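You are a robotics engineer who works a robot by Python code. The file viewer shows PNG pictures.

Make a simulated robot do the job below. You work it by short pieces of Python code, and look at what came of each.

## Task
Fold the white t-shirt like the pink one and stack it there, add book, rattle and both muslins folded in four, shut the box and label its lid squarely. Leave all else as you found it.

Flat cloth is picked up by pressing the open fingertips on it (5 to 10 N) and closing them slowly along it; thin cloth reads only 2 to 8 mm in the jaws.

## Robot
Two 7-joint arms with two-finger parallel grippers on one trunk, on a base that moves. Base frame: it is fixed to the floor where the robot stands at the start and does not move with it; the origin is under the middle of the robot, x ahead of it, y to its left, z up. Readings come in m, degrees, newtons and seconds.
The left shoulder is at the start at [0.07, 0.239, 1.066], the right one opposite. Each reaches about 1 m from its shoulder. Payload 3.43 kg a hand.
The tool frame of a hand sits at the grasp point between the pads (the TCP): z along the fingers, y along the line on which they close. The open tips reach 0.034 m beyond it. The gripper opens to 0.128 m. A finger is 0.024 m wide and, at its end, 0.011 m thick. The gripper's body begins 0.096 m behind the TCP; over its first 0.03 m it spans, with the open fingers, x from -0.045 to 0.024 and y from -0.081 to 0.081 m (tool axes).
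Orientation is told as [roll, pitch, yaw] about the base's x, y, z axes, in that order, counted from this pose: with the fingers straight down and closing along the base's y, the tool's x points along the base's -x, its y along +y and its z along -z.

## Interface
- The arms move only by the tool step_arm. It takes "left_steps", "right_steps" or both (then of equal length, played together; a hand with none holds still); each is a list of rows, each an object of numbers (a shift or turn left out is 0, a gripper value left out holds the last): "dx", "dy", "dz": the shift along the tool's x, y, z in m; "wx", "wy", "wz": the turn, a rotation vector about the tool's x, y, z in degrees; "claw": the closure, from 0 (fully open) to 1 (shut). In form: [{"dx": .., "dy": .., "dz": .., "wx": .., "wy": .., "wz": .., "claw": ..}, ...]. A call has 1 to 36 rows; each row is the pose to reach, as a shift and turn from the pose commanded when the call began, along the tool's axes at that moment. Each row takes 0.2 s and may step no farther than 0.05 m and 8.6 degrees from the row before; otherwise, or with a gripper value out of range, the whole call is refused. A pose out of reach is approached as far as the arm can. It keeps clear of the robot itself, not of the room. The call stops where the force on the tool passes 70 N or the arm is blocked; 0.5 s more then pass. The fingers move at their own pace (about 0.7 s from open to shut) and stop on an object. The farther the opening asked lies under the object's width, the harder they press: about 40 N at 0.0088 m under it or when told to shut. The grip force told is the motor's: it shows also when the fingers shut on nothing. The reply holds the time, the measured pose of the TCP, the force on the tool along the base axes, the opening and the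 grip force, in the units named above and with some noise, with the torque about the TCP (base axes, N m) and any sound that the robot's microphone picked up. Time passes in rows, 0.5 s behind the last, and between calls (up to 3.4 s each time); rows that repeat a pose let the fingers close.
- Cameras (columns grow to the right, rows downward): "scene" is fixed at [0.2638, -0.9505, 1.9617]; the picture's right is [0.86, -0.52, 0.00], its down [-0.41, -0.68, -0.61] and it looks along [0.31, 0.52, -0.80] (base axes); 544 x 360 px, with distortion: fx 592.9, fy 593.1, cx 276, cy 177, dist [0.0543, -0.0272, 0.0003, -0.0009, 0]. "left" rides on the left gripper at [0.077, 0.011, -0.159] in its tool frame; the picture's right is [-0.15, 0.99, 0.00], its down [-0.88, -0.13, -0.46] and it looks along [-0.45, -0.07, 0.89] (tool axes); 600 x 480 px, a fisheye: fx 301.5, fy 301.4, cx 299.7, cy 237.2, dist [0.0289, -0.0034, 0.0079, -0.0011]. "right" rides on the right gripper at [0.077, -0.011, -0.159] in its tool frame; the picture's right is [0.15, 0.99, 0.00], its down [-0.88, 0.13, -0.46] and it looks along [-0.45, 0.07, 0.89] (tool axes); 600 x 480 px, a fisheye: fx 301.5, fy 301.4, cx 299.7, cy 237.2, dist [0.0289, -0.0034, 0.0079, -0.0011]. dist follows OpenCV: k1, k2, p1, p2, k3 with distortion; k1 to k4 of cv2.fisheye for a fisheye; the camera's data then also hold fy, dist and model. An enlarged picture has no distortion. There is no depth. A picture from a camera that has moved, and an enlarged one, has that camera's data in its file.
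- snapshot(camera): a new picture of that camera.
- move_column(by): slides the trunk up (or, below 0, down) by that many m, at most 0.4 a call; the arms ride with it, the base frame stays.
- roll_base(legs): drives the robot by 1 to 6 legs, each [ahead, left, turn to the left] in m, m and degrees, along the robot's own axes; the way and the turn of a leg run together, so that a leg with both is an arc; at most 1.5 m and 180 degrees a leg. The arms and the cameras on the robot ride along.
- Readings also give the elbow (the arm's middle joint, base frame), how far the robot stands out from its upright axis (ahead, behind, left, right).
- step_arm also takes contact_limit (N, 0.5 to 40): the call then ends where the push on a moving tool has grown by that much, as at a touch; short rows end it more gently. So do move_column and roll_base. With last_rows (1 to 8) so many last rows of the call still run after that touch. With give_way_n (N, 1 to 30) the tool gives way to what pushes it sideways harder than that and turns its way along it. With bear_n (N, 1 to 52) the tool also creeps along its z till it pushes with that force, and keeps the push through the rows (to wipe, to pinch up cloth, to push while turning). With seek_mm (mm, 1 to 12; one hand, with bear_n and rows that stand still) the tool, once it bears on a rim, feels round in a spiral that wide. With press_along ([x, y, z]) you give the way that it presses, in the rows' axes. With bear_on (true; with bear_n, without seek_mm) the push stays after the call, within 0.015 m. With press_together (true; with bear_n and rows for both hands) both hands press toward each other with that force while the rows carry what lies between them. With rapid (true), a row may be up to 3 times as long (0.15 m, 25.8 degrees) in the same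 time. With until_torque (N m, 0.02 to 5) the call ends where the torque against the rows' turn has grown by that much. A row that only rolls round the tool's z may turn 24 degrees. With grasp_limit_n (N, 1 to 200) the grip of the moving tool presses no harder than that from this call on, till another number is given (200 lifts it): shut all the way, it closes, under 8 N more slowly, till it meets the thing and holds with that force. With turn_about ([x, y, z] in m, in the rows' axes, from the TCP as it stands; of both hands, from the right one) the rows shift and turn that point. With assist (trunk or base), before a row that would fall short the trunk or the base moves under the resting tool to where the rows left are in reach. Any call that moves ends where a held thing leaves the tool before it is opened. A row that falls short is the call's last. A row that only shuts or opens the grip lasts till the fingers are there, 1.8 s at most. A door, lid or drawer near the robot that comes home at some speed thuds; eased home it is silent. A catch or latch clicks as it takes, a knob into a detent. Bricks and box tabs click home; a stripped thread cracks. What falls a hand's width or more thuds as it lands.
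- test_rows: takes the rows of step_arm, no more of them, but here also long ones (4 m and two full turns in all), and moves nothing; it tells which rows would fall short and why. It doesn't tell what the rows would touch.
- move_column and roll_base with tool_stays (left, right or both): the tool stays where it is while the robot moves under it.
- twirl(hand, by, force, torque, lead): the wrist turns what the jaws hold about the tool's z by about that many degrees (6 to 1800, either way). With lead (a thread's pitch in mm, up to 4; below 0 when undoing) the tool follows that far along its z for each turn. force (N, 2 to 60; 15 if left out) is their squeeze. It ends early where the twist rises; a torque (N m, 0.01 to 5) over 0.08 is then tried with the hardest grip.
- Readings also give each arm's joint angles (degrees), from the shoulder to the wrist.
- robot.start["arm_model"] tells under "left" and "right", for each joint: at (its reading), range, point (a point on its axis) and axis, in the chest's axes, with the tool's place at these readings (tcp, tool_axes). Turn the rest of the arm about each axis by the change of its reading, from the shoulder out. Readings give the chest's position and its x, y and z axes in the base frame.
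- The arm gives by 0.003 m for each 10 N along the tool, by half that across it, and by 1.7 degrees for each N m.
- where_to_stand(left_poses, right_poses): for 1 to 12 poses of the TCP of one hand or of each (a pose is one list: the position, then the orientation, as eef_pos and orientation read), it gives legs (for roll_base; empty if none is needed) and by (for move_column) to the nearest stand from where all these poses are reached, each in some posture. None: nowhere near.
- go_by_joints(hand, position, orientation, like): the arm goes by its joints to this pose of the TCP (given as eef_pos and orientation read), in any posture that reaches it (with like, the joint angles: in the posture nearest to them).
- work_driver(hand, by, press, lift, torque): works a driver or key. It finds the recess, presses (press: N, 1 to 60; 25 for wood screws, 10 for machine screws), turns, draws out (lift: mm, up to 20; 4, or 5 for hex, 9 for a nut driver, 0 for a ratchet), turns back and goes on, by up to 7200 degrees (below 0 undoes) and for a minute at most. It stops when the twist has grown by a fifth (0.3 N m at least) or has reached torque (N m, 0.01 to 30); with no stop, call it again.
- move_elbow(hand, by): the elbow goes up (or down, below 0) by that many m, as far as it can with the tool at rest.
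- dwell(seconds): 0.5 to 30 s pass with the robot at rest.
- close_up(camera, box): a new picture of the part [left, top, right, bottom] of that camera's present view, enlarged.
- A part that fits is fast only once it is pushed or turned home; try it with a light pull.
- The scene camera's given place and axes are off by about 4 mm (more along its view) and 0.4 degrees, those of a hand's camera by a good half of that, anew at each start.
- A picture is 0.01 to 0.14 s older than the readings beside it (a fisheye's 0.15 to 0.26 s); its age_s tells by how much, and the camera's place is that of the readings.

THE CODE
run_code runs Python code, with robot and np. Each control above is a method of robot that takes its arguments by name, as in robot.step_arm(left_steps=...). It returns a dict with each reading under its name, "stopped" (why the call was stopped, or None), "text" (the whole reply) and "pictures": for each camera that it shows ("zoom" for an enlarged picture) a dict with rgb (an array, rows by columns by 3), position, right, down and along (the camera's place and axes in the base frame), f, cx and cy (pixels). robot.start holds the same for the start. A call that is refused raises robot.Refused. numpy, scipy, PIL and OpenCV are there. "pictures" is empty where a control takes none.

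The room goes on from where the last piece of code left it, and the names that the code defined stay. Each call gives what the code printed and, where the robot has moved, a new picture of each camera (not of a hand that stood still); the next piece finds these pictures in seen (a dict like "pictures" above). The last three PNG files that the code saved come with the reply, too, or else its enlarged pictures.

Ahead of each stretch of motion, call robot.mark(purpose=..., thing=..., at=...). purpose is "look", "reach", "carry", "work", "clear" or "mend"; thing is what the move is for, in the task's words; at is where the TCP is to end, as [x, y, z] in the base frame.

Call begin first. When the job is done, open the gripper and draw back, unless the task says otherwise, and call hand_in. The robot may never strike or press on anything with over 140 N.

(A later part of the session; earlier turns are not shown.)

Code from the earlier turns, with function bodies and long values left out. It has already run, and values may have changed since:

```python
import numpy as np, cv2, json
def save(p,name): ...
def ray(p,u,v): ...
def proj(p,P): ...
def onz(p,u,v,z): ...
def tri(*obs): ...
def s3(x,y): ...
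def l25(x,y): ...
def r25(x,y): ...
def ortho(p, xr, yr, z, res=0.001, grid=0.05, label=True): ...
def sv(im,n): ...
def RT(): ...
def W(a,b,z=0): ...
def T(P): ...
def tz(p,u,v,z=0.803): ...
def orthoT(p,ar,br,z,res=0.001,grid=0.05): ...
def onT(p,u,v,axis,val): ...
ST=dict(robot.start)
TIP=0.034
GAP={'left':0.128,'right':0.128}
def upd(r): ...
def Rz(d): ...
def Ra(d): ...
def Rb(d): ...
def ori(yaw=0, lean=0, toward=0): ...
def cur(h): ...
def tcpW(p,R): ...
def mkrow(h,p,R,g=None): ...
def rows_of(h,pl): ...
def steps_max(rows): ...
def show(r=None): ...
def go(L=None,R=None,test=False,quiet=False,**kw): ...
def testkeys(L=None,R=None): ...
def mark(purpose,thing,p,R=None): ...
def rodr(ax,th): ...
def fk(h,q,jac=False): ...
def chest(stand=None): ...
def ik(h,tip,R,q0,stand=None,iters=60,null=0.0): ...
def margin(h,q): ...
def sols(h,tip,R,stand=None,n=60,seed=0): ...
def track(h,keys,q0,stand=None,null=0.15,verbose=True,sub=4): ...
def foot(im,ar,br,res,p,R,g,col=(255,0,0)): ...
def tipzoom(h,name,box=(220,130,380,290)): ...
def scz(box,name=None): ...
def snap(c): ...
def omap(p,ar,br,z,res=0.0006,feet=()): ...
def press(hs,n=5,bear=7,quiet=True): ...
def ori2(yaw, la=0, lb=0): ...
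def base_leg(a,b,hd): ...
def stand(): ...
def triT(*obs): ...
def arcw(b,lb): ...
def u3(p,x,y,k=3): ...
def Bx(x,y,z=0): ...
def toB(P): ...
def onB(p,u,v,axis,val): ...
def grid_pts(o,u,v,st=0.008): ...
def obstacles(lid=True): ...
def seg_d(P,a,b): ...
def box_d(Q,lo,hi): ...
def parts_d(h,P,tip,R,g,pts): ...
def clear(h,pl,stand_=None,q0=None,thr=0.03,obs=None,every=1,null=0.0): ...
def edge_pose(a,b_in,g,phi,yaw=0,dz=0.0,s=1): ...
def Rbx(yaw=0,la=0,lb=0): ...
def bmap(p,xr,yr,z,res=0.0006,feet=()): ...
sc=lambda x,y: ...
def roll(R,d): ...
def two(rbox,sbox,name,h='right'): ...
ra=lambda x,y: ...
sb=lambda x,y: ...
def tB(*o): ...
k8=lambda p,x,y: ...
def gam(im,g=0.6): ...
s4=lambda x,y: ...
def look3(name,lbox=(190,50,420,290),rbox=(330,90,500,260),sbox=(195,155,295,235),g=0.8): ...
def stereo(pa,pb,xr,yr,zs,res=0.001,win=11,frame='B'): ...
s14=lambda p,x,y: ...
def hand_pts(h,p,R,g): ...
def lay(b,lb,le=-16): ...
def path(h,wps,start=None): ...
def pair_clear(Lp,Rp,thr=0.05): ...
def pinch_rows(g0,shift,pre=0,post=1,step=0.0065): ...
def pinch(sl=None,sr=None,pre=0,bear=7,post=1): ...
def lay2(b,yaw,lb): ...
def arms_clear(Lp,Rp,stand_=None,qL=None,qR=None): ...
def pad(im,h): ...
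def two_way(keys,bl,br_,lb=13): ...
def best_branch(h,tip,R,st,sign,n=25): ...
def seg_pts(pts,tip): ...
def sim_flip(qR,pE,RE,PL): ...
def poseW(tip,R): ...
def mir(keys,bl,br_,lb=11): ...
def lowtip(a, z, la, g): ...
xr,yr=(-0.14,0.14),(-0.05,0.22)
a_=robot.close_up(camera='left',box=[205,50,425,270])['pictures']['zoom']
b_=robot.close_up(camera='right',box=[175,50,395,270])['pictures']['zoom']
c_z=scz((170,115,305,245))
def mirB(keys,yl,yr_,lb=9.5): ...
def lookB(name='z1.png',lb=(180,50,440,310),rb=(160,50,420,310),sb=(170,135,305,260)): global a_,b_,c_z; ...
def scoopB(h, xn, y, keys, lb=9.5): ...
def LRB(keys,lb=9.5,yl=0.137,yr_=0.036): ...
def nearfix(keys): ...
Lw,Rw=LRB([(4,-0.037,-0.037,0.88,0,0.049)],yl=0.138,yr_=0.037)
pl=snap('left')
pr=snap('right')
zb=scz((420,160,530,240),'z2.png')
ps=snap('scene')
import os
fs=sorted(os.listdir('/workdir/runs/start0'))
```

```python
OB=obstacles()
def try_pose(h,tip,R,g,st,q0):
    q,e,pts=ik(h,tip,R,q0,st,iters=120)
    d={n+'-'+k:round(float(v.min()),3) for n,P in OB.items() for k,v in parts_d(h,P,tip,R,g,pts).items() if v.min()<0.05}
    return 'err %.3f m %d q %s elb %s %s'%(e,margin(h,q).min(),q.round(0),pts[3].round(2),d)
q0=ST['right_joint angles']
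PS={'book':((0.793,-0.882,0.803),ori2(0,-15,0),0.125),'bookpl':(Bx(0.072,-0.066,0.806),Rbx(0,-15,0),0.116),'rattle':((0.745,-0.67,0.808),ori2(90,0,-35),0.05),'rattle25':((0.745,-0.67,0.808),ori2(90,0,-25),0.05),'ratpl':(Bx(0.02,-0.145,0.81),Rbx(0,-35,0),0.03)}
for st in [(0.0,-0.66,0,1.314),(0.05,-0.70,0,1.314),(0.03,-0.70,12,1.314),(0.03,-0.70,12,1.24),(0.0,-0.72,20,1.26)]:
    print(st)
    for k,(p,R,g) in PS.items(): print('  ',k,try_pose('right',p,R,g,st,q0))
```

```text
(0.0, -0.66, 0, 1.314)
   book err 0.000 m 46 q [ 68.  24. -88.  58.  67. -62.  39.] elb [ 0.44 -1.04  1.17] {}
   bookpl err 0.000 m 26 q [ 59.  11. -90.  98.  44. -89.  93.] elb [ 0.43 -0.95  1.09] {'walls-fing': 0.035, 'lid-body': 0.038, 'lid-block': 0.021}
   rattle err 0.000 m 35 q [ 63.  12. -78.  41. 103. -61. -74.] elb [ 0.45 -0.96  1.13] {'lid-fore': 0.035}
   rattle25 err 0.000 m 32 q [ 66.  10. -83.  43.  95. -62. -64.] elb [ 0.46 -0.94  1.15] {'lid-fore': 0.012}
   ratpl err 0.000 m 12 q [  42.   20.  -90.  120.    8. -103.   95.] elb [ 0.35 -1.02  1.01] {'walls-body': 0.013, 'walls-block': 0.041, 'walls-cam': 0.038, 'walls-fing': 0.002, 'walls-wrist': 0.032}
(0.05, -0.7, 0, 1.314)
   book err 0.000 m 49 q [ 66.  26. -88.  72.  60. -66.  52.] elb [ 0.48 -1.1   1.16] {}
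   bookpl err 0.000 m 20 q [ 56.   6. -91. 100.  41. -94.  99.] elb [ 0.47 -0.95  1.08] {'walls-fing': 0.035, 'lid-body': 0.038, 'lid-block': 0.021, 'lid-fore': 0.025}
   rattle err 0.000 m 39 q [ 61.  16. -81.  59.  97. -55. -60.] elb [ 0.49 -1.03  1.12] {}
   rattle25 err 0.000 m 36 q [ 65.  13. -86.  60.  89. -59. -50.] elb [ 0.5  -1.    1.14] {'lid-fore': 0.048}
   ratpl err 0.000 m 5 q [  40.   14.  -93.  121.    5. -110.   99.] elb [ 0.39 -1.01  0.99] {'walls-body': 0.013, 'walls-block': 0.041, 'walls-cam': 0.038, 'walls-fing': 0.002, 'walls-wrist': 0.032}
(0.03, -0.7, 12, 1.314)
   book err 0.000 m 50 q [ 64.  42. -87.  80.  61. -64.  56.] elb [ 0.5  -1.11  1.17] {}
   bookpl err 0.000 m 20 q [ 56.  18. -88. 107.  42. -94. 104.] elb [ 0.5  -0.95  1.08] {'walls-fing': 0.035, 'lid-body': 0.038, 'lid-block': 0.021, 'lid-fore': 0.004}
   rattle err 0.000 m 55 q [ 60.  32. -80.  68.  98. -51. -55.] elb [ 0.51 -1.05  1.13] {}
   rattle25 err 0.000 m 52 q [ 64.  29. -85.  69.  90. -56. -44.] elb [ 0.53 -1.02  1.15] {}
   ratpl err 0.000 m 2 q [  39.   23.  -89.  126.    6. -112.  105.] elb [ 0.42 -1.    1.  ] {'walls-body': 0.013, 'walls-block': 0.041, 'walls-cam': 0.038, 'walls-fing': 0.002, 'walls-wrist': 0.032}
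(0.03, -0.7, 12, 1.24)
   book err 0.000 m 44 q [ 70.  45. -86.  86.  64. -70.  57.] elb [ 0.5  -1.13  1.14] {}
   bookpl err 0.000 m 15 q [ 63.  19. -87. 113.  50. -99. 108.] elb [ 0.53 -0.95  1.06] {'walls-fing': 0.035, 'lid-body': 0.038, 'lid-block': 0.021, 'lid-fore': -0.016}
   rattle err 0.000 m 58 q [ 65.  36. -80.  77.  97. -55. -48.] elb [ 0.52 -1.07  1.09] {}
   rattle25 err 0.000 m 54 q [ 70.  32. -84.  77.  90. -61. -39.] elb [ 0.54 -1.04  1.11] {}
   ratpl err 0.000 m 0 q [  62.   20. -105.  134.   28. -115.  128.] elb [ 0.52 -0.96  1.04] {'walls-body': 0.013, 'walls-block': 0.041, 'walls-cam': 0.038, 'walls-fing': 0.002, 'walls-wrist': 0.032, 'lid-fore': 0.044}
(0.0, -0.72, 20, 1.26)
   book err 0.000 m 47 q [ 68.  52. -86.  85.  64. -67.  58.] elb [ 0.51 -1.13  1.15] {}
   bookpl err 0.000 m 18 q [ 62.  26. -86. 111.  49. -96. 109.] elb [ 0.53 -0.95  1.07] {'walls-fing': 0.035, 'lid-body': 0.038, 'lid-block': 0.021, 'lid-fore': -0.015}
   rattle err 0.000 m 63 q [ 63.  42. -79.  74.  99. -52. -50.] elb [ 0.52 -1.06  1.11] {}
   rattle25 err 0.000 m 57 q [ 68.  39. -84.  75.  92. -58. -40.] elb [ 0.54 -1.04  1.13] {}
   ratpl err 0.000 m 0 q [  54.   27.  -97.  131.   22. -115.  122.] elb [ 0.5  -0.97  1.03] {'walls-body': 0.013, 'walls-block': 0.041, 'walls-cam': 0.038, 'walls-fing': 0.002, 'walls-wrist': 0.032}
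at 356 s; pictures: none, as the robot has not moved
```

```python
def relS(x,y,z,st=None):
    (a,b),hd,_=stand() if st is None else ((st[0],st[1]),st[2],0); return np.array([a,b,0])+Rz(hd)@np.array([x,y,z])
def relR(yaw,la=0,lb=0): return Rz(stand()[1])@ori2(yaw,la,lb)
Lw=[(4,Bx(-0.045,0.155,0.96),Rbx(-88,0,10),0.036),(9,relS(0.45,0.33,1.02),relR(-50,-5,3),0.036)]
Rw=[(4,Bx(-0.045,0.01,0.96),Rbx(84,-2,-11),0.06),(10,relS(0.52,-0.28,0.96),relR(8,-15,-3),0.122)]
pL=path('left',Lw); pR=path('right',Rw); qL=clear('left',pL,thr=0.05); qR=clear('right',pR,thr=0.05); arms_clear(pL,pR); print(steps_max(rows_of('right',pR)))
def roll_clear(tgt,qs,gs=(0.036,0.122),n=8,obs=None):
    (a,b),hd,z=stand(); best={}
    for s in np.linspace(0,1,n):
        st=(a+(tgt[0]-a)*s,b+(tgt[1]-b)*s,hd+(tgt[2]-hd)*s,z); c,Rc=chest(st)
        for h,q,g in zip(('left','right'),qs,gs):
            p,Rr,pp=fk(h,np.array(q,float)); Rw_=Rc@Rr; tip=Rc@p+c+TIP*Rw_[:,2]; pp=pp@Rc.T+c
            for nme,P in (OB if obs is None else obs).items():
                for k,v in parts_d(h,P,tip,Rw_,g,pp).items(): best[(h,nme,k)]=min(best.get((h,nme,k),9),round(float(v.min()),3))
    print('roll',{k:v for k,v in best.items() if v<0.08})
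roll_clear((0.0,-0.70,0),(qL,qR))
go(Lw,Rw,test=True)
```

```text
left ikerr 0.0 margin(deg,joint,row) (10, 4, 13) qend [ 84.  69. -87. 134.  83. -84.  15.] elb [0.12 0.2  1.3 ] | {'walls-fing': (0.028, 1)}
right ikerr 0.0 margin(deg,joint,row) (15, 4, 14) qend [ 74.  61. -88. 129.  64. -77.  62.] elb [ 0.04 -1.02  1.25] | {'walls-fing': (0.045, 1)}
arm-arm (0.024, 'Lhand', 'block', 1)
(np.float64(0.0309), np.float64(7.58))
roll {('right', 'walls', 'fing'): 0.072}
{'left_steps': (14, (np.float64(0.0467), np.float64(4.25))), 'right_steps': (14, (np.float64(0.0309), np.float64(7.58)))}
every row is in reach
at 356 s; pictures: scene
```

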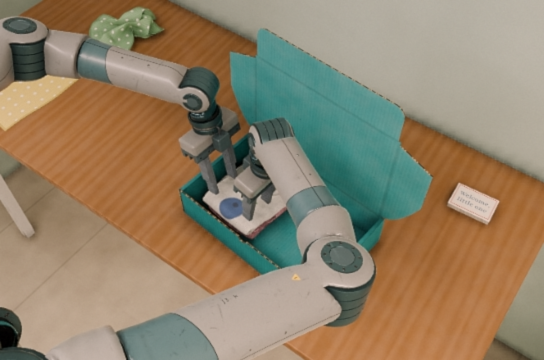

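```python
mark('reach','book',(0.793,-0.882,0.803),ori2(0,-15,0))
r=go(Lw,Rw,quiet=True)
r=upd(robot.roll_base(legs=[base_leg(0.0,-0.70,0)])); show(r); print(stand())
```

```text
left tip [ 0.4505 -0.369   1.0207] z [ 0.09 -0.05 -0.99] y [0.77 0.64 0.03] F [-0.7  0.3  0.2] gap 0.0355 gf 0.1 J [83.4, 69.1, -86.7, 133.7, 83.1, -84.6, 14.5] elb [ 0.25 -0.07  1.3 ]
right tip [ 0.5195 -0.9783  0.9605] z [ 0.26  0.05 -0.96] y [-0.14  0.99  0.01] F [-0.5 -0.7 -0.3] gap 0.1217 gf 0.0 J [74.9, 61.3, -88.4, 129.6, 63.6, -77.5, 62.4] elb [ 0.29 -1.29  1.25]
t 362.1 stopped None
(array([-0.004, -0.693]), 0.0, 1.3145)
at 362 s; pictures: scene, right, left
```

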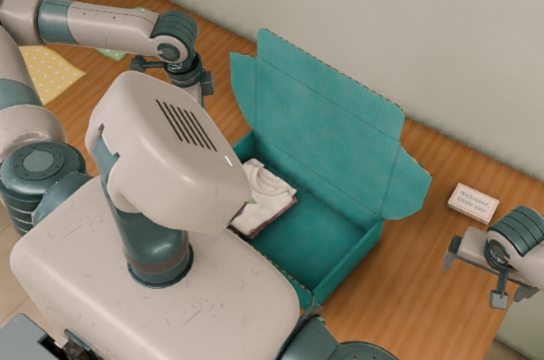

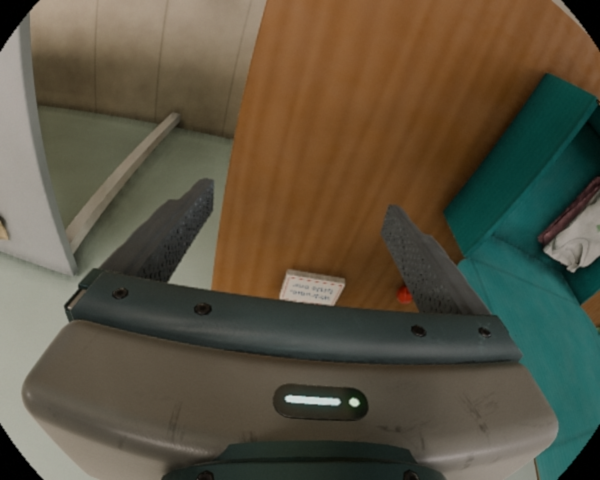

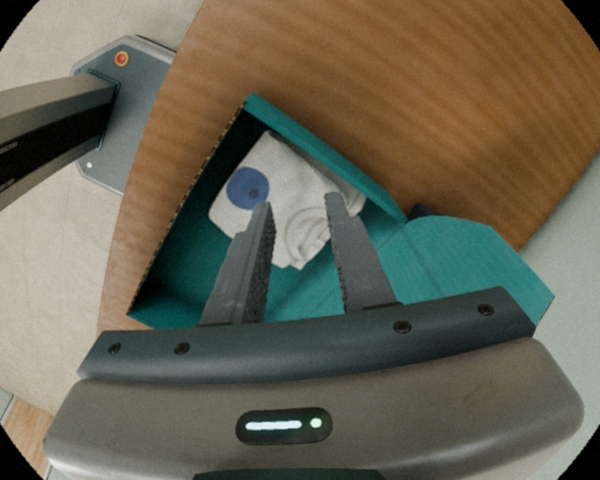

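```python
Rw=[(5,(0.665,-0.955,0.925),ori2(5,-15,-2),0.124),(5,(0.776,-0.886,0.868),ori2(3,-15,0),0.124)]
clear('right',path('right',Rw),thr=0.06)
r=go(None,Rw)
pr=snap('right')
ft=[((0.793,-0.882,0.8),ori2(3),0.124)]
sv(omap(pr,(0.62,0.96),(-1.0,-0.5),0.816,0.0005,ft),'o1.png')
```

```text
right ikerr 0.0 margin(deg,joint,row) (19, 4, 1) qend [ 73.  27. -89.  70.  67. -68.  45.] elb [ 0.45 -1.09  1.2 ] | {}
left tip [ 0.4505 -0.3687  1.0206] z [ 0.08 -0.05 -0.99] y [0.77 0.64 0.03] F [-0.5  0.3  0.1] gap 0.0355 gf 0.1 J [83.4, 69.2, -86.6, 133.9, 83.1, -84.6, 14.5] elb [ 0.25 -0.07  1.3 ]
right tip [ 0.7756 -0.8857  0.8679] z [ 0.26  0.   -0.97] y [-0.05  1.   -0.01] F [-0.5 -0.6 -0.5] gap 0.1247 gf 0.0 J [73.2, 27.0, -88.5, 71.2, 66.4, -69.0, 45.2] elb [ 0.45 -1.1   1.2 ]
t 364.8 stopped None
  > right joints allow a turn about the tool's z of: [180.0, -220.0]
at 365 s; pictures: scene, right, o1.png
```

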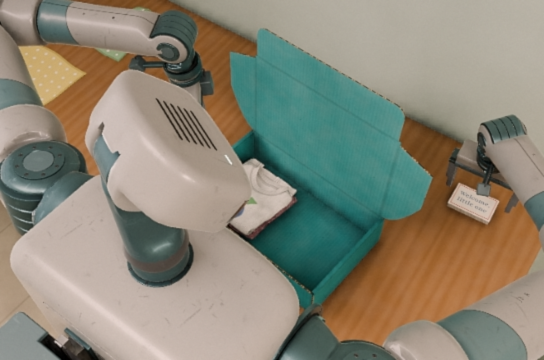

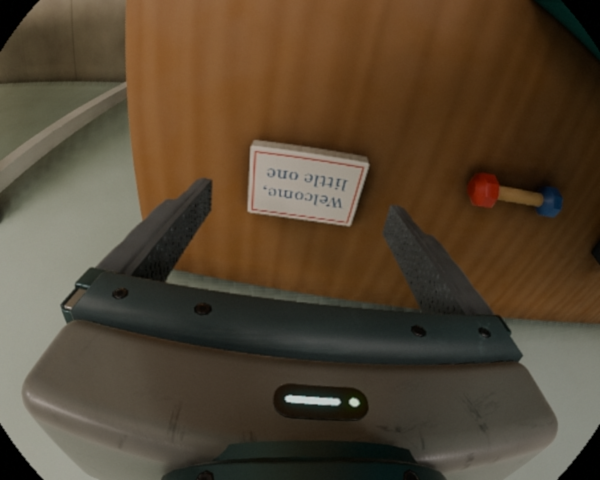

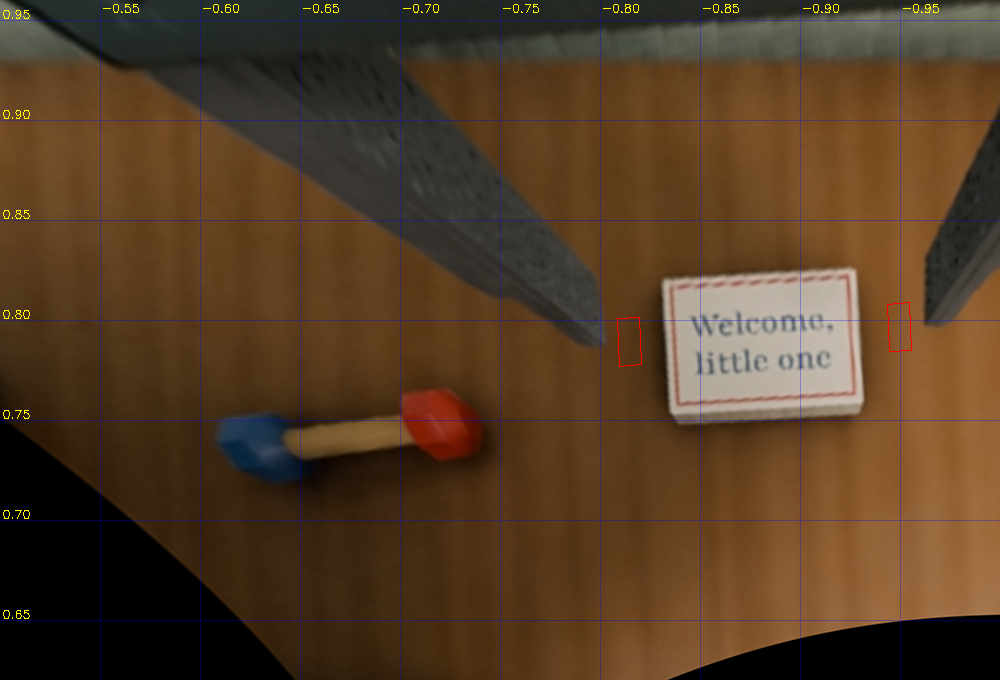

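```python
PR_book=pr
zr1=robot.close_up(camera='right',box=[455,140,575,260])['pictures']['zoom']; save(zr1,'z1.png')
RBk=ori2(3,-15,0)
r=go(None,[(4,(0.789,-0.881,0.815),RBk,0.12),(2,(0.791,-0.881,0.8048),RBk,0.114)],quiet=True)
r=upd(robot.step_arm(right_steps=[{'claw':1.0}],grasp_limit_n=15)); GAP['right']=0.0; show(r)
```

```text
left tip [ 0.4507 -0.3685  1.0205] z [ 0.08 -0.05 -0.99] y [0.77 0.64 0.03] F [-0.4  0.4  0.5] gap 0.0355 gf 0.2 J [83.4, 69.2, -86.6, 133.8, 83.1, -84.6, 14.5] elb [ 0.25 -0.07  1.3 ]
right tip [ 0.7917 -0.8818  0.8044] z [ 0.26 -0.   -0.96] y [-0.05  1.   -0.02] F [-0.7 -0.2 -0.3] gap 0.0995 gf 11.3 J [68.3, 22.1, -88.1, 60.2, 64.4, -63.1, 40.5] elb [ 0.45 -1.06  1.16]
t 368.8 stopped None
  > right joints allow a turn about the tool's z of: [140.0, -210.0]
at 369 s; pictures: scene, right, z1.png
```

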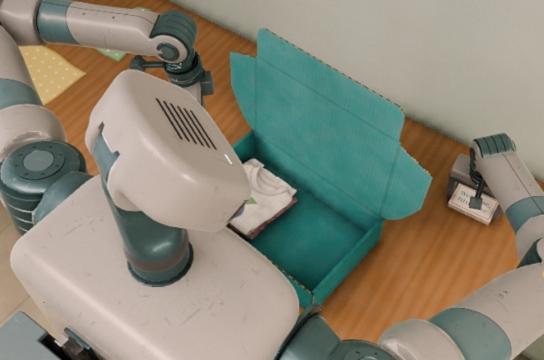

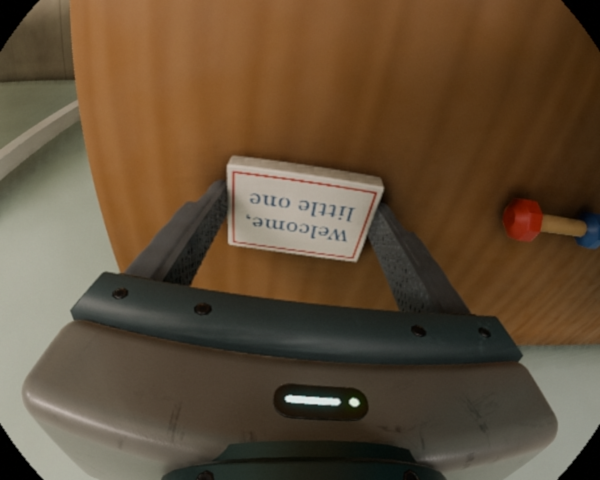

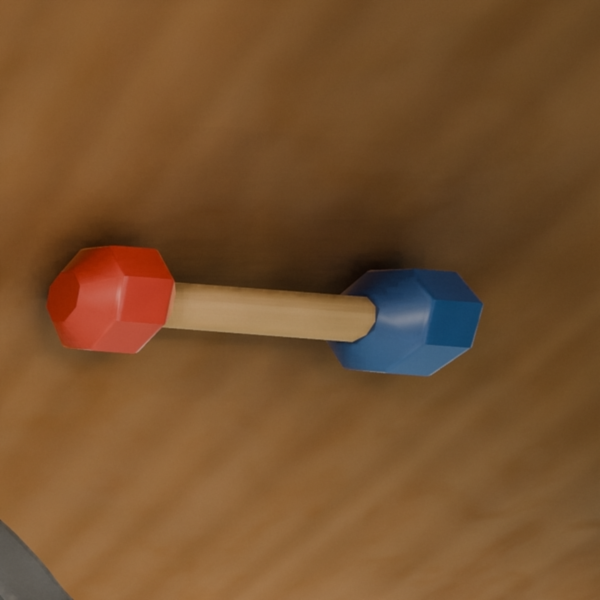

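```python
zr2=robot.close_up(camera='right',box=[480,160,600,280])['pictures']['zoom']; save(zr2,'z1.png')
GAP['right']=0.0995
Rw=[(4,(0.765,-0.90,0.87),ori2(3,-15,0),None),(4,(0.64,-0.955,0.93),ori2(2,-15,0),None),(4,(0.49,-0.92,0.955),ori2(0,-15,0),None),(4,(0.44,-0.76,0.96),ori2(-3,-15,0),None),(4,Bx(0.03,-0.08,0.935),Rbx(0,-15,0),None),(4,Bx(0.066,-0.066,0.855),Rbx(0,-15,0),None)]
pR=path('right',Rw); clear('right',pR,thr=0.06); arms_clear(path('left',[(24,None,None,None)]),pR); print(steps_max(rows_of('right',pR)))
go(None,Rw,test=True)
```

```text
right ikerr 0.0 margin(deg,joint,row) (5, 4, 14) qend [ 66.   7. -93.  99.  51. -90.  99.] elb [ 0.46 -0.95  1.14] | {'walls-fing': (0.041, 24), 'lid-body': (0.046, 24), 'lid-block': (0.028, 24), 'lid-fing': (0.048, 24), 'lid-fore': (0.034, 24), 'lid-wrist': (0.058, 24)}
arm-arm (0.115, 'Lhand', 'wrist', 22)
(np.float64(0.0496), np.float64(0.75))
{'right_steps': (24, (np.float64(0.0496), np.float64(0.75)))}
every row is in reach
at 369 s; pictures: scene, z1.png
```

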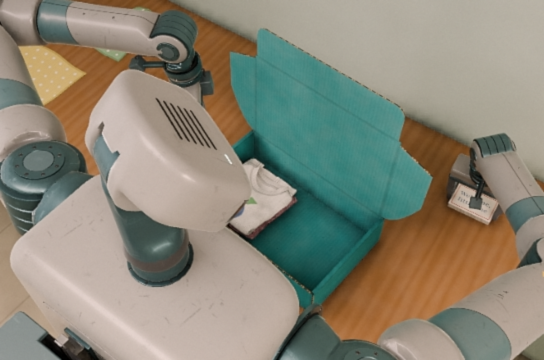

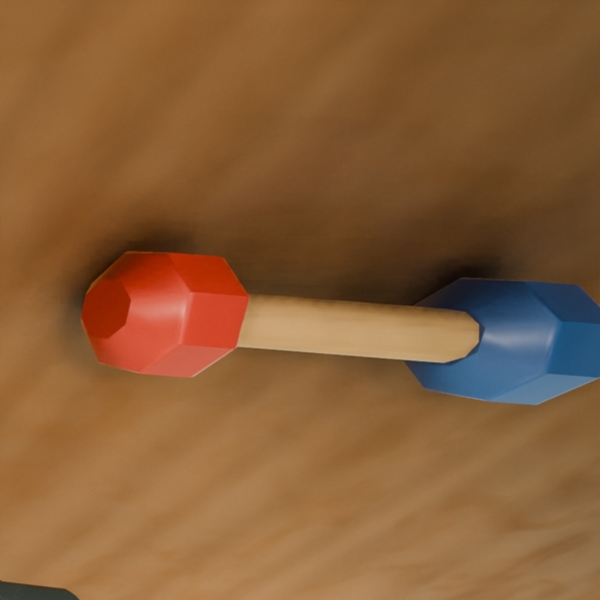

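```python
mark('carry','book',Bx(0.072,-0.066,0.807),Rbx(0,-15,0))
Rw[1]=(5,)+Rw[1][1:]; Rw[2]=(5,)+Rw[2][1:]; Rw[3]=(5,)+Rw[3][1:]
r=go(None,Rw)
pr=snap('right'); xr,yr=(-0.14,0.14),(-0.22,0.08)
sv(np.hstack([bmap(pr,xr,yr,0.803,0.0004),bmap(pr,xr,yr,0.889,0.0004)]),'o1.png')
```

```text
left tip [ 0.4508 -0.3683  1.0204] z [ 0.08 -0.05 -0.99] y [0.77 0.64 0.03] F [-0.8  0.4  0.2] gap 0.0355 gf 0.1 J [83.5, 69.1, -86.7, 133.8, 83.1, -84.7, 14.7] elb [ 0.25 -0.07  1.3 ]
right tip [ 0.5399 -0.617   0.8563] z [ 0.26 -0.02 -0.97] y [0.1 1.  0. ] F [-1.2 -0.2 -0.7] gap 0.0995 gf 11.8 J [68.6, 6.5, -95.6, 99.8, 52.7, -88.6, 101.3] elb [ 0.47 -0.95  1.16]
t 374.8 stopped None
  > right joints allow a turn about the tool's z of: [120.0, -290.0]
at 375 s; pictures: scene, right, o1.png
```

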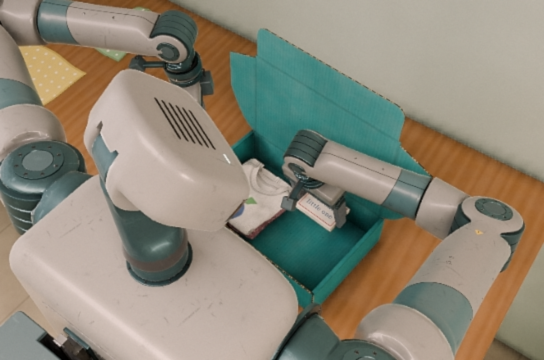

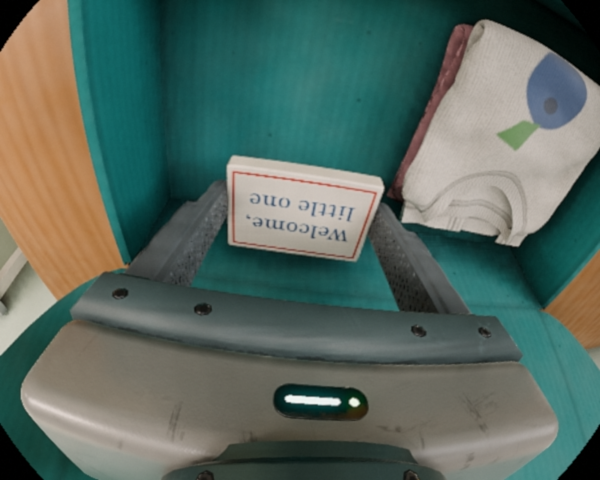

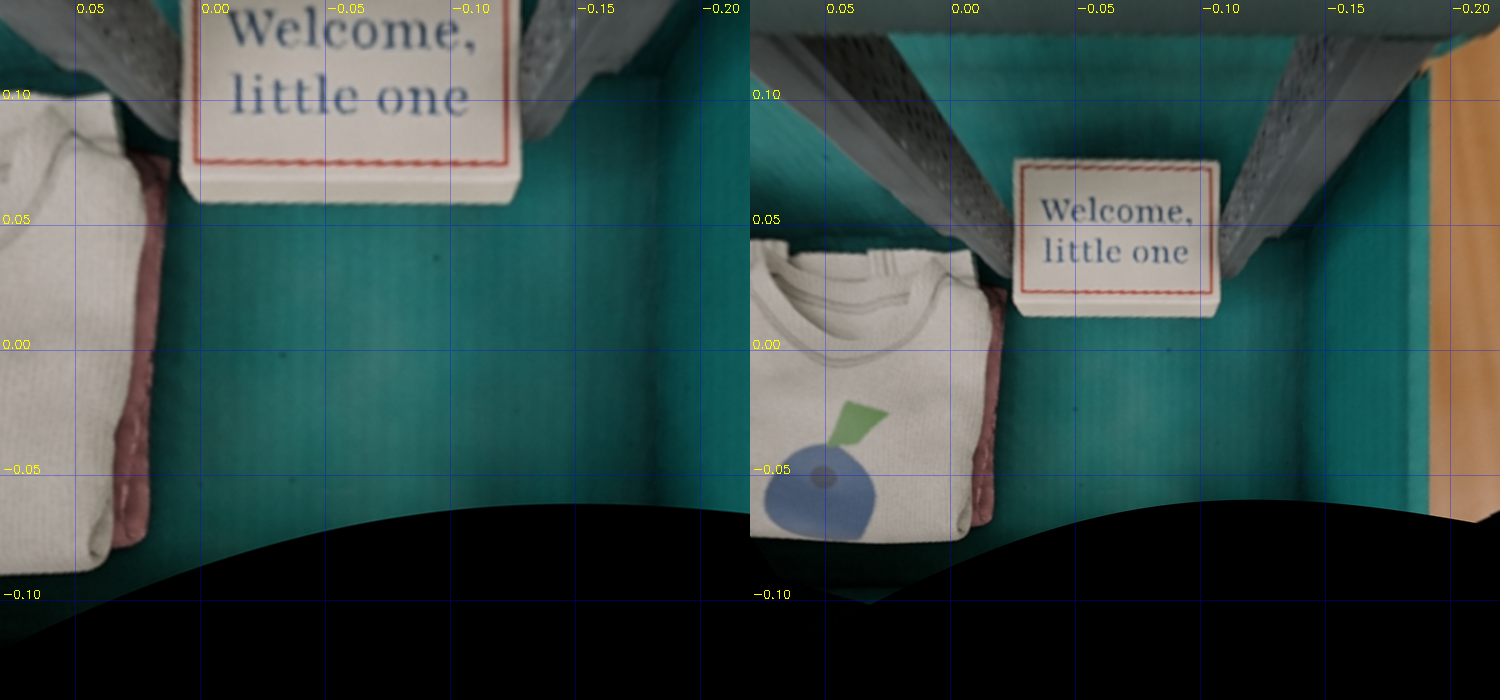

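```python
RB15=Rbx(0,-15,0)
r=go(None,[(3,Bx(0.069,-0.064,0.813),RB15,None)],quiet=True)
r=go(None,[(4,Bx(0.069,-0.064,0.8045),RB15,None)],contact_limit=3)
```

```text
left tip [ 0.451  -0.3684  1.0203] z [ 0.08 -0.05 -0.99] y [0.77 0.64 0.03] F [-0.8  0.5  0.3] gap 0.0355 gf 0.0 J [83.5, 69.0, -86.7, 133.8, 83.1, -84.7, 14.7] elb [ 0.25 -0.07  1.3 ]
right tip [ 0.5423 -0.616   0.8079] z [ 0.26 -0.03 -0.97] y [ 0.1  1.  -0. ] F [-0.5 -0.6 -0.1] gap 0.0995 gf 11.3 J [64.7, 5.7, -97.7, 94.9, 48.7, -85.2, 99.6] elb [ 0.45 -0.94  1.13]
t 377.3 stopped stopped in row 4 (right hand): the force on the tool changed by as much as was asked; the commanded pose now lies on the row's line, as far along as the tool got
  > right joints allow a turn about the tool's z of: [120.0, -290.0]
  > stopped in row 4 (right hand): the force on the tool changed by as much as was asked; the commanded pose now lies on the row's line, as far along as the tool got
at 377 s; pictures: scene, right
```

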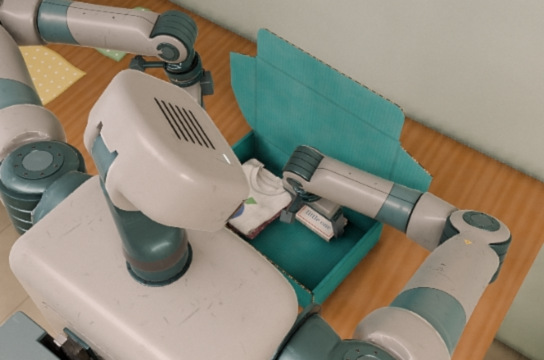

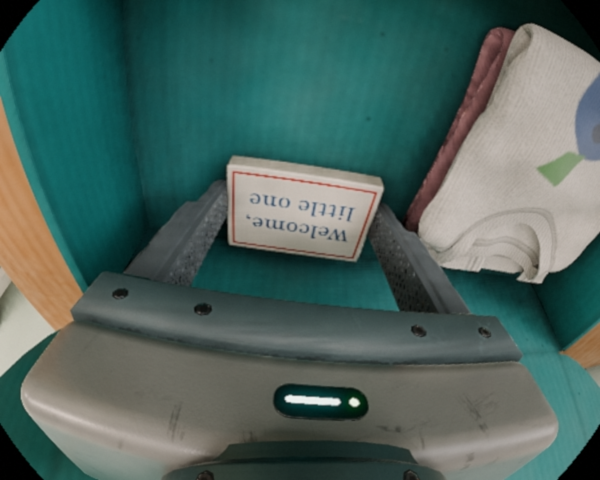

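```python
print(triT((zr1,62,300),(zr2,105,307)), tz(zr1,165,305,0.817),tz(zr1,358,317,0.817))
RRt=Rz(7.4)@ori2(90,0,-27)
W1=[(2,None,None,0.111),(4,Bx(0.05,-0.066,0.885),RB15,0.111)]
W2=[(4,Bx(-0.02,-0.14,0.945),ori2(2,-12,-2),0.09),(5,(0.47,-0.90,0.95),ori2(25,-9,-5),0.06),(5,(0.64,-0.965,0.94),ori2(58,-4,-13),0.05),(5,(0.742,-0.84,0.905),ori2(88,1,-23),0.05),(5,(0.745,-0.70,0.865),RRt,0.05)]
pR=path('right',W1+W2); clear('right',pR,thr=0.06); print(steps_max(rows_of('right',pR)))
go(None,W1+W2,test=True)
```

```text
(array([ 0.7538, -0.7289,  0.8097]), [0.0004, 0.0004]) [ 0.7458 -0.7047  0.817 ] [ 0.7371 -0.6486  0.817 ]
right ikerr 0.0 margin(deg,joint,row) (9, 4, 13) qend [ 71.  12. -85.  46. 102. -67. -70.] elb [ 0.47 -0.98  1.18] | {'walls-body': (0.059, 2), 'walls-fing': (0.038, 1), 'lid-body': (0.041, 1), 'lid-block': (0.023, 1), 'lid-fing': (0.054, 4), 'lid-fore': (0.034, 5), 'lid-wrist': (0.054, 2)}
(np.float64(0.0541), np.float64(6.7))
{'right_steps': (30, (np.float64(0.0541), np.float64(6.7)))}
every row is in reach
at 377 s; pictures: scene
```

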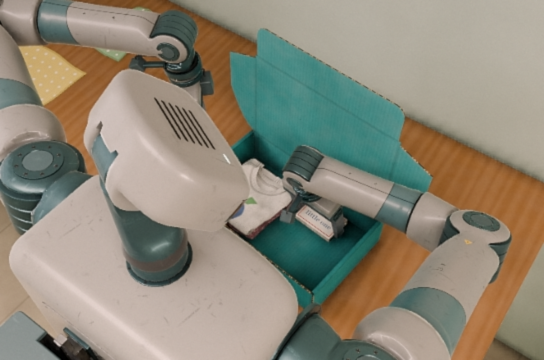

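```python
mark('clear','book',Bx(0.05,-0.066,0.885),RB15)
r=go(None,W1,quiet=True)
mark('reach','rattle',(0.742,-0.672,0.808),RRt)
W2[1]=(6,)+W2[1][1:]; W2[2]=(6,)+W2[2][1:]
r=go(None,W2)
pr=snap('right')
sv(omap(pr,(0.62,0.86),(-0.80,-0.52),0.817,0.0004,[((0.742,-0.672,0.8),ori2(97.4),0.05)]),'o1.png')
```

```text
left tip [ 0.4509 -0.3683  1.0203] z [ 0.08 -0.05 -0.99] y [0.77 0.64 0.03] F [-1.2  0.3  0.6] gap 0.0355 gf 0.1 J [83.5, 69.2, -86.6, 133.9, 83.2, -84.8, 14.7] elb [ 0.25 -0.07  1.3 ]
right tip [ 0.7451 -0.6992  0.8635] z [-0.06  0.45 -0.89] y [-0.99 -0.13  0.  ] F [ 0.3 -1.5  1.6] gap 0.0503 gf 0.1 J [70.6, 11.8, -82.6, 47.0, 99.7, -68.0, -69.5] elb [ 0.47 -0.99  1.18]
t 384.9 stopped None
  > right joints allow a turn about the tool's z of: [250.0, -100.0]
at 385 s; pictures: scene, right, o1.png
```

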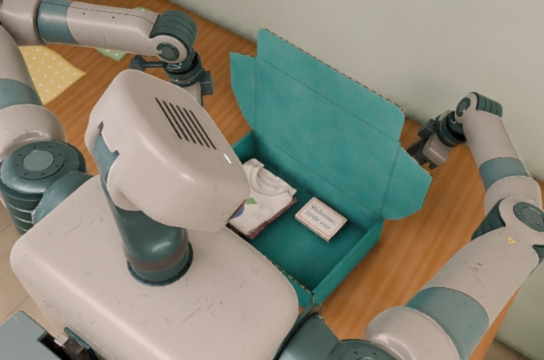

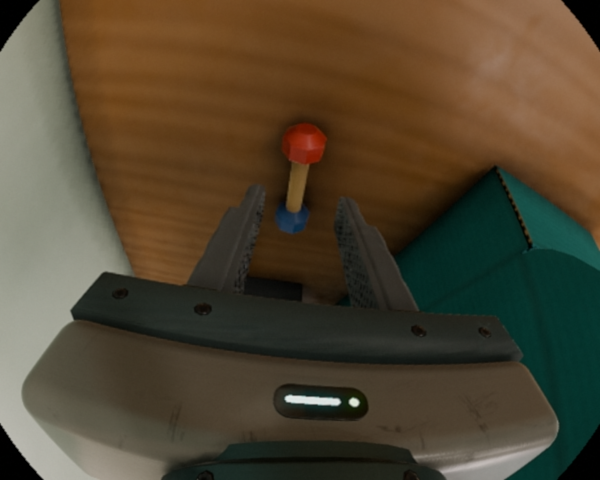

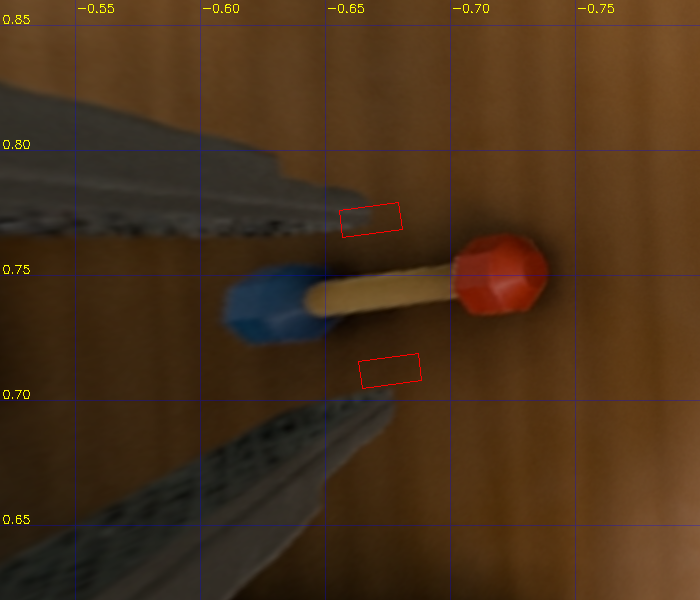

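```python
r=go(None,[(5,(0.743,-0.670,0.808),RRt,0.034)],quiet=True)
r=upd(robot.step_arm(right_steps=[{'claw':1.0}],grasp_limit_n=15)); GAP['right']=0.0; show(r)
z=tipzoom('right','z1.png',(200,90,400,290))
```

```text
left tip [ 0.4508 -0.3682  1.0203] z [ 0.08 -0.05 -0.99] y [0.77 0.64 0.03] F [-0.6  0.3  0. ] gap 0.0355 gf 0.1 J [83.5, 69.1, -86.6, 133.9, 83.2, -84.7, 14.6] elb [ 0.25 -0.07  1.3 ]
right tip [ 0.7441 -0.6701  0.8081] z [-0.06  0.45 -0.89] y [-0.99 -0.13 -0.  ] F [ 0.  -1.5  3.8] gap 0.0129 gf 12.6 J [67.5, 4.7, -84.0, 35.2, 100.6, -64.7, -75.5] elb [ 0.47 -0.94  1.15]
t 388.9 stopped None
  > right joints allow a turn about the tool's z of: [250.0, -90.0]
at 389 s; pictures: scene, right, z1.png
```

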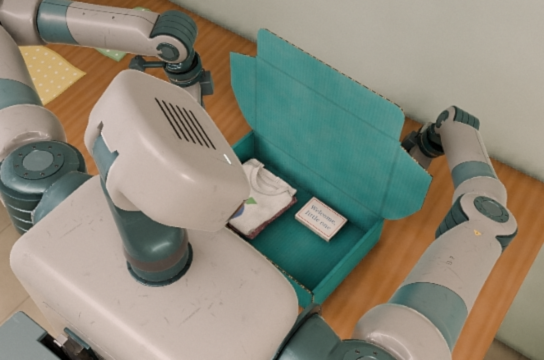

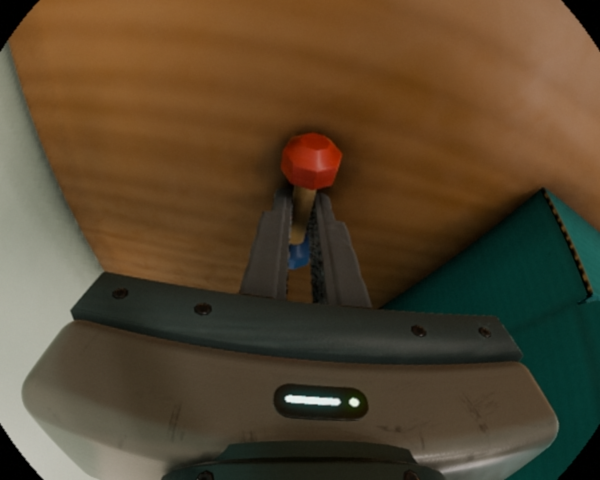

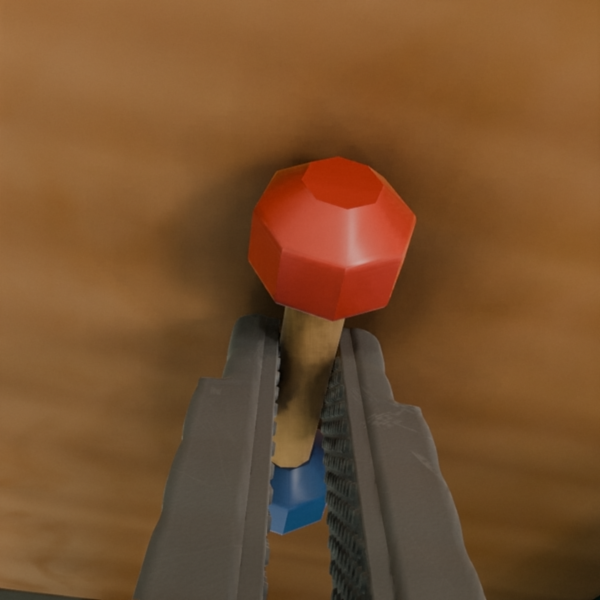

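```python
GAP['right']=0.0129; RB27=Rbx(0,-27,0)
Rw=[(4,(0.745,-0.70,0.865),RRt,None),(5,(0.735,-0.87,0.91),ori2(85,-1,-22),None),(5,(0.64,-0.975,0.94),ori2(55,-6,-12),None),(6,(0.48,-0.90,0.95),ori2(22,-10,-5),None),(5,Bx(0.0,-0.15,0.935),Rbx(2,-17,0),None),(4,Bx(0.035,-0.146,0.865),Rbx(0,-26,0),None),(4,Bx(0.044,-0.146,0.817),RB27,None)]
pR=path('right',Rw); clear('right',pR,thr=0.05); print(steps_max(rows_of('right',pR)))
# rattle ends against the obstacles
def held_clear(pl,offs,rad):
    best=(9,)
    for i,(p,R,g) in enumerate(pl):
        for o in offs:
            for n,P in OB.items():
                d=np.linalg.norm(P-(p+R@o),axis=1).min()-rad
                if d<best[0]: best=(round(d,3),n,i+1)
    print('held',best)
p0,R0=cur('right'); held_clear(pR,[R0.T@(np.array(c)-p0) for c in((0.750,-0.722,0.816),(0.738,-0.632,0.816))],0.018)
go(None,Rw,test=True)
```

```text
right ikerr 0.0001 margin(deg,joint,row) (10, 4, 21) qend [  64.   15. -105.  114.   32.  -92.  111.] elb [ 0.44 -1.01  1.12] | {'walls-body': (0.032, 33), 'walls-cam': (0.048, 33), 'walls-fing': (0.01, 33), 'lid-fore': (0.024, 1)}
(np.float64(0.0567), np.float64(6.11))
held (np.float64(0.017), 'walls', 28)
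{'right_steps': (33, (np.float64(0.0567), np.float64(6.11)))}
every row is in reach
at 389 s; pictures: scene
```

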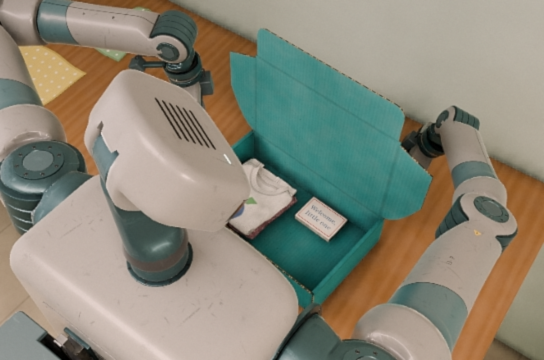

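```python
mark('carry','rattle',Bx(0.044,-0.146,0.811),RB27)
Rw[1]=(6,)+Rw[1][1:]; Rw[3]=(7,)+Rw[3][1:]
print(steps_max(rows_of('right',path('right',Rw))))
r=go(None,Rw,quiet=True)
r=go(None,[(4,Bx(0.044,-0.146,0.8085),RB27,None)],contact_limit=3)
```

```text
(np.float64(0.0572), np.float64(6.11))
Traceback (most recent call last):
  File "code167", line 4, in <module>
    r=go(None,Rw,quiet=True)
  File "code9", line 66, in go
    r=upd(robot.step_arm(**a,**kw))
          ~~~~~~~~~~~~~~^^^^^^^^^^
Refused: row 24 steps farther than a row can; nothing moved
at 389 s; pictures: scene
```

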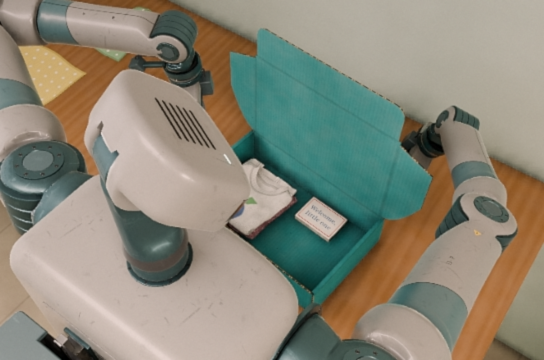

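```python
for i,n in enumerate((4,5,5,6,7,4,4)): Rw[i]=(n,)+Rw[i][1:]
print(steps_max(rows_of('right',path('right',Rw))))
r=go(None,Rw,quiet=True)
r=go(None,[(4,Bx(0.044,-0.146,0.8085),RB27,None)],contact_limit=3)
```

```text
(np.float64(0.0418), np.float64(6.11))
left tip [ 0.451  -0.3684  1.0202] z [ 0.08 -0.05 -0.99] y [0.77 0.64 0.03] F [-1.1  0.5 -0.1] gap 0.0355 gf 0.0 J [83.4, 69.1, -86.7, 133.7, 83.2, -84.7, 14.6] elb [ 0.25 -0.07  1.3 ]
right tip [ 0.5091 -0.6951  0.8111] z [ 0.46 -0.05 -0.89] y [ 0.1   0.99 -0.  ] F [-0.1 -0.6 -0.2] gap 0.0129 gf 12.2 J [62.8, 14.7, -104.6, 113.6, 31.4, -92.6, 111.4] elb [ 0.44 -1.01  1.11]
t 397.9 stopped stopped in row 4 (right hand): the force on the tool changed by as much as was asked; the commanded pose now lies on the row's line, as far along as the tool got
  > right joints allow a turn about the tool's z of: [130.0, -320.0]
  > stopped in row 4 (right hand): the force on the tool changed by as much as was asked; the commanded pose now lies on the row's line, as far along as the tool got
at 398 s; pictures: scene, right
```

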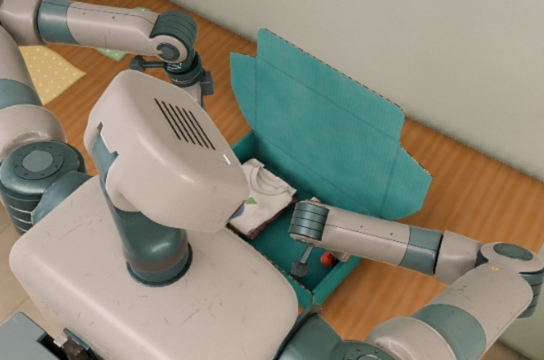

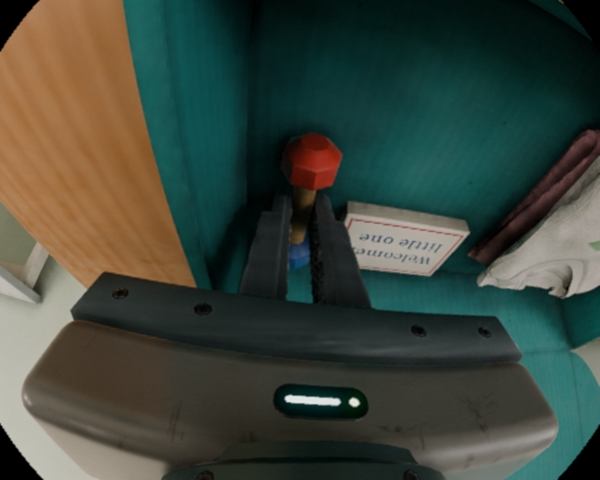

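```python
mark('clear','rattle',Bx(0.0,-0.14,0.95),Rbx(0,-15,0))
Rw=[(2,None,None,0.022),(3,Bx(0.042,-0.145,0.862),Rbx(0,-25,0),0.022),(4,Bx(0.005,-0.125,0.955),Rbx(0,-12,0),0.03)]
clear('right',path('right',Rw),thr=0.03)
r=go(None,Rw,grasp_limit_n=200)
pr=snap('right'); sv(bmap(pr,(-0.14,0.14),(-0.22,0.2),0.815,0.0005),'o1.png')
OB['lwall']=grid_pts((-0.6,0.76,0.8),(1.56,0,0),(0,0,0.7),0.03)
def seq_ok(h,keys,st,q0):
    q=np.array(q0,float); out=[]
    for i,(p,R) in enumerate(keys):
        q,e,pts=ik(h,p,R,q,st,iters=100); out.append((e,margin(h,q).min(),pts[3][1]))
    out=np.array(out); return 'err %.3f m %d elb_b %.2f'%(out[:,0].max(),out[:,1].min(),out[:,2].max())
def foldkeys(a,la): return [((a,0.435,0.803),ori2(0,la,0)),((a,0.32,0.90),ori2(0,la,-15)),((a,0.23,0.83),ori2(0,la,-32))]
qL0=[73,20,-93,75,75,-75,55]; qR0=[75,15,-100,100,65,-75,90]
for st in [(-0.08,0.08,0,1.314),(-0.08,0.12,10,1.314),(-0.08,0.1,20,1.314),(-0.05,0.12,30,1.314),(-0.08,0.16,15,1.314)]:
    print(st)
    print('  L far/R near',seq_ok('left',foldkeys(0.556,0),st,qL0),'|',seq_ok('right',foldkeys(0.313,-3),st,qR0))
    print('  L near/R far',seq_ok('left',foldkeys(0.313,-3),st,qL0),'|',seq_ok('right',foldkeys(0.556,0),st,qR0))
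```

```text
right ikerr 0.0 margin(deg,joint,row) (15, 6, 9) qend [  73.   14.  -88.  120.   63. -100.  109.] elb [ 0.47 -1.    1.19] | {'walls-body': (0.026, 2), 'walls-fing': (0.006, 4)}
left tip [ 0.4509 -0.3686  1.0204] z [ 0.08 -0.05 -0.99] y [0.77 0.64 0.03] F [-1.2  0.2  0.2] gap 0.0355 gf 0.0 J [83.5, 69.1, -86.6, 133.8, 83.2, -84.7, 14.6] elb [ 0.25 -0.07  1.3 ]
right tip [ 0.4721 -0.6725  0.9555] z [ 0.2  -0.02 -0.98] y [0.09 1.   0.  ] F [-0.5 -0.9  0. ] gap 0.0311 gf 0.1 J [72.9, 13.6, -87.8, 120.4, 63.2, -100.5, 109.2] elb [ 0.47 -1.    1.19]
t 400.9 stopped None
  > right joints allow a turn about the tool's z of: [70.0, -300.0]
(-0.08, 0.08, 0, 1.314)
  L far/R near err 0.000 m 17 elb_b 0.60 | err 0.121 m 0 elb_b 0.04
  L near/R far err 0.000 m 1 elb_b 0.70 | err 0.251 m 3 elb_b 0.02
(-0.08, 0.12, 10, 1.314)
  L far/R near err 0.000 m 11 elb_b 0.60 | err 0.000 m 6 elb_b 0.11
  L near/R far err 0.000 m 2 elb_b 0.72 | err 0.035 m 0 elb_b 0.15
(-0.08, 0.1, 20, 1.314)
  L far/R near err 0.020 m 0 elb_b 0.55 | err 0.000 m 14 elb_b 0.12
  L near/R far err 0.000 m 4 elb_b 0.70 | err 0.000 m 4 elb_b 0.18
(-0.05, 0.12, 30, 1.314)
  L far/R near err 0.161 m 0 elb_b 0.54 | err 0.000 m 4 elb_b 0.15
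  L near/R far err 0.000 m 4 elb_b 0.70 | err 0.000 m 32 elb_b 0.12
(-0.08, 0.16, 15, 1.314)
  L far/R near err 0.039 m 0 elb_b 0.60 | err 0.000 m 13 elb_b 0.12
  L near/R far err 0.000 m 3 elb_b 0.73 | err 0.000 m 12 elb_b 0.16
at 401 s; pictures: scene, right, o1.png
```

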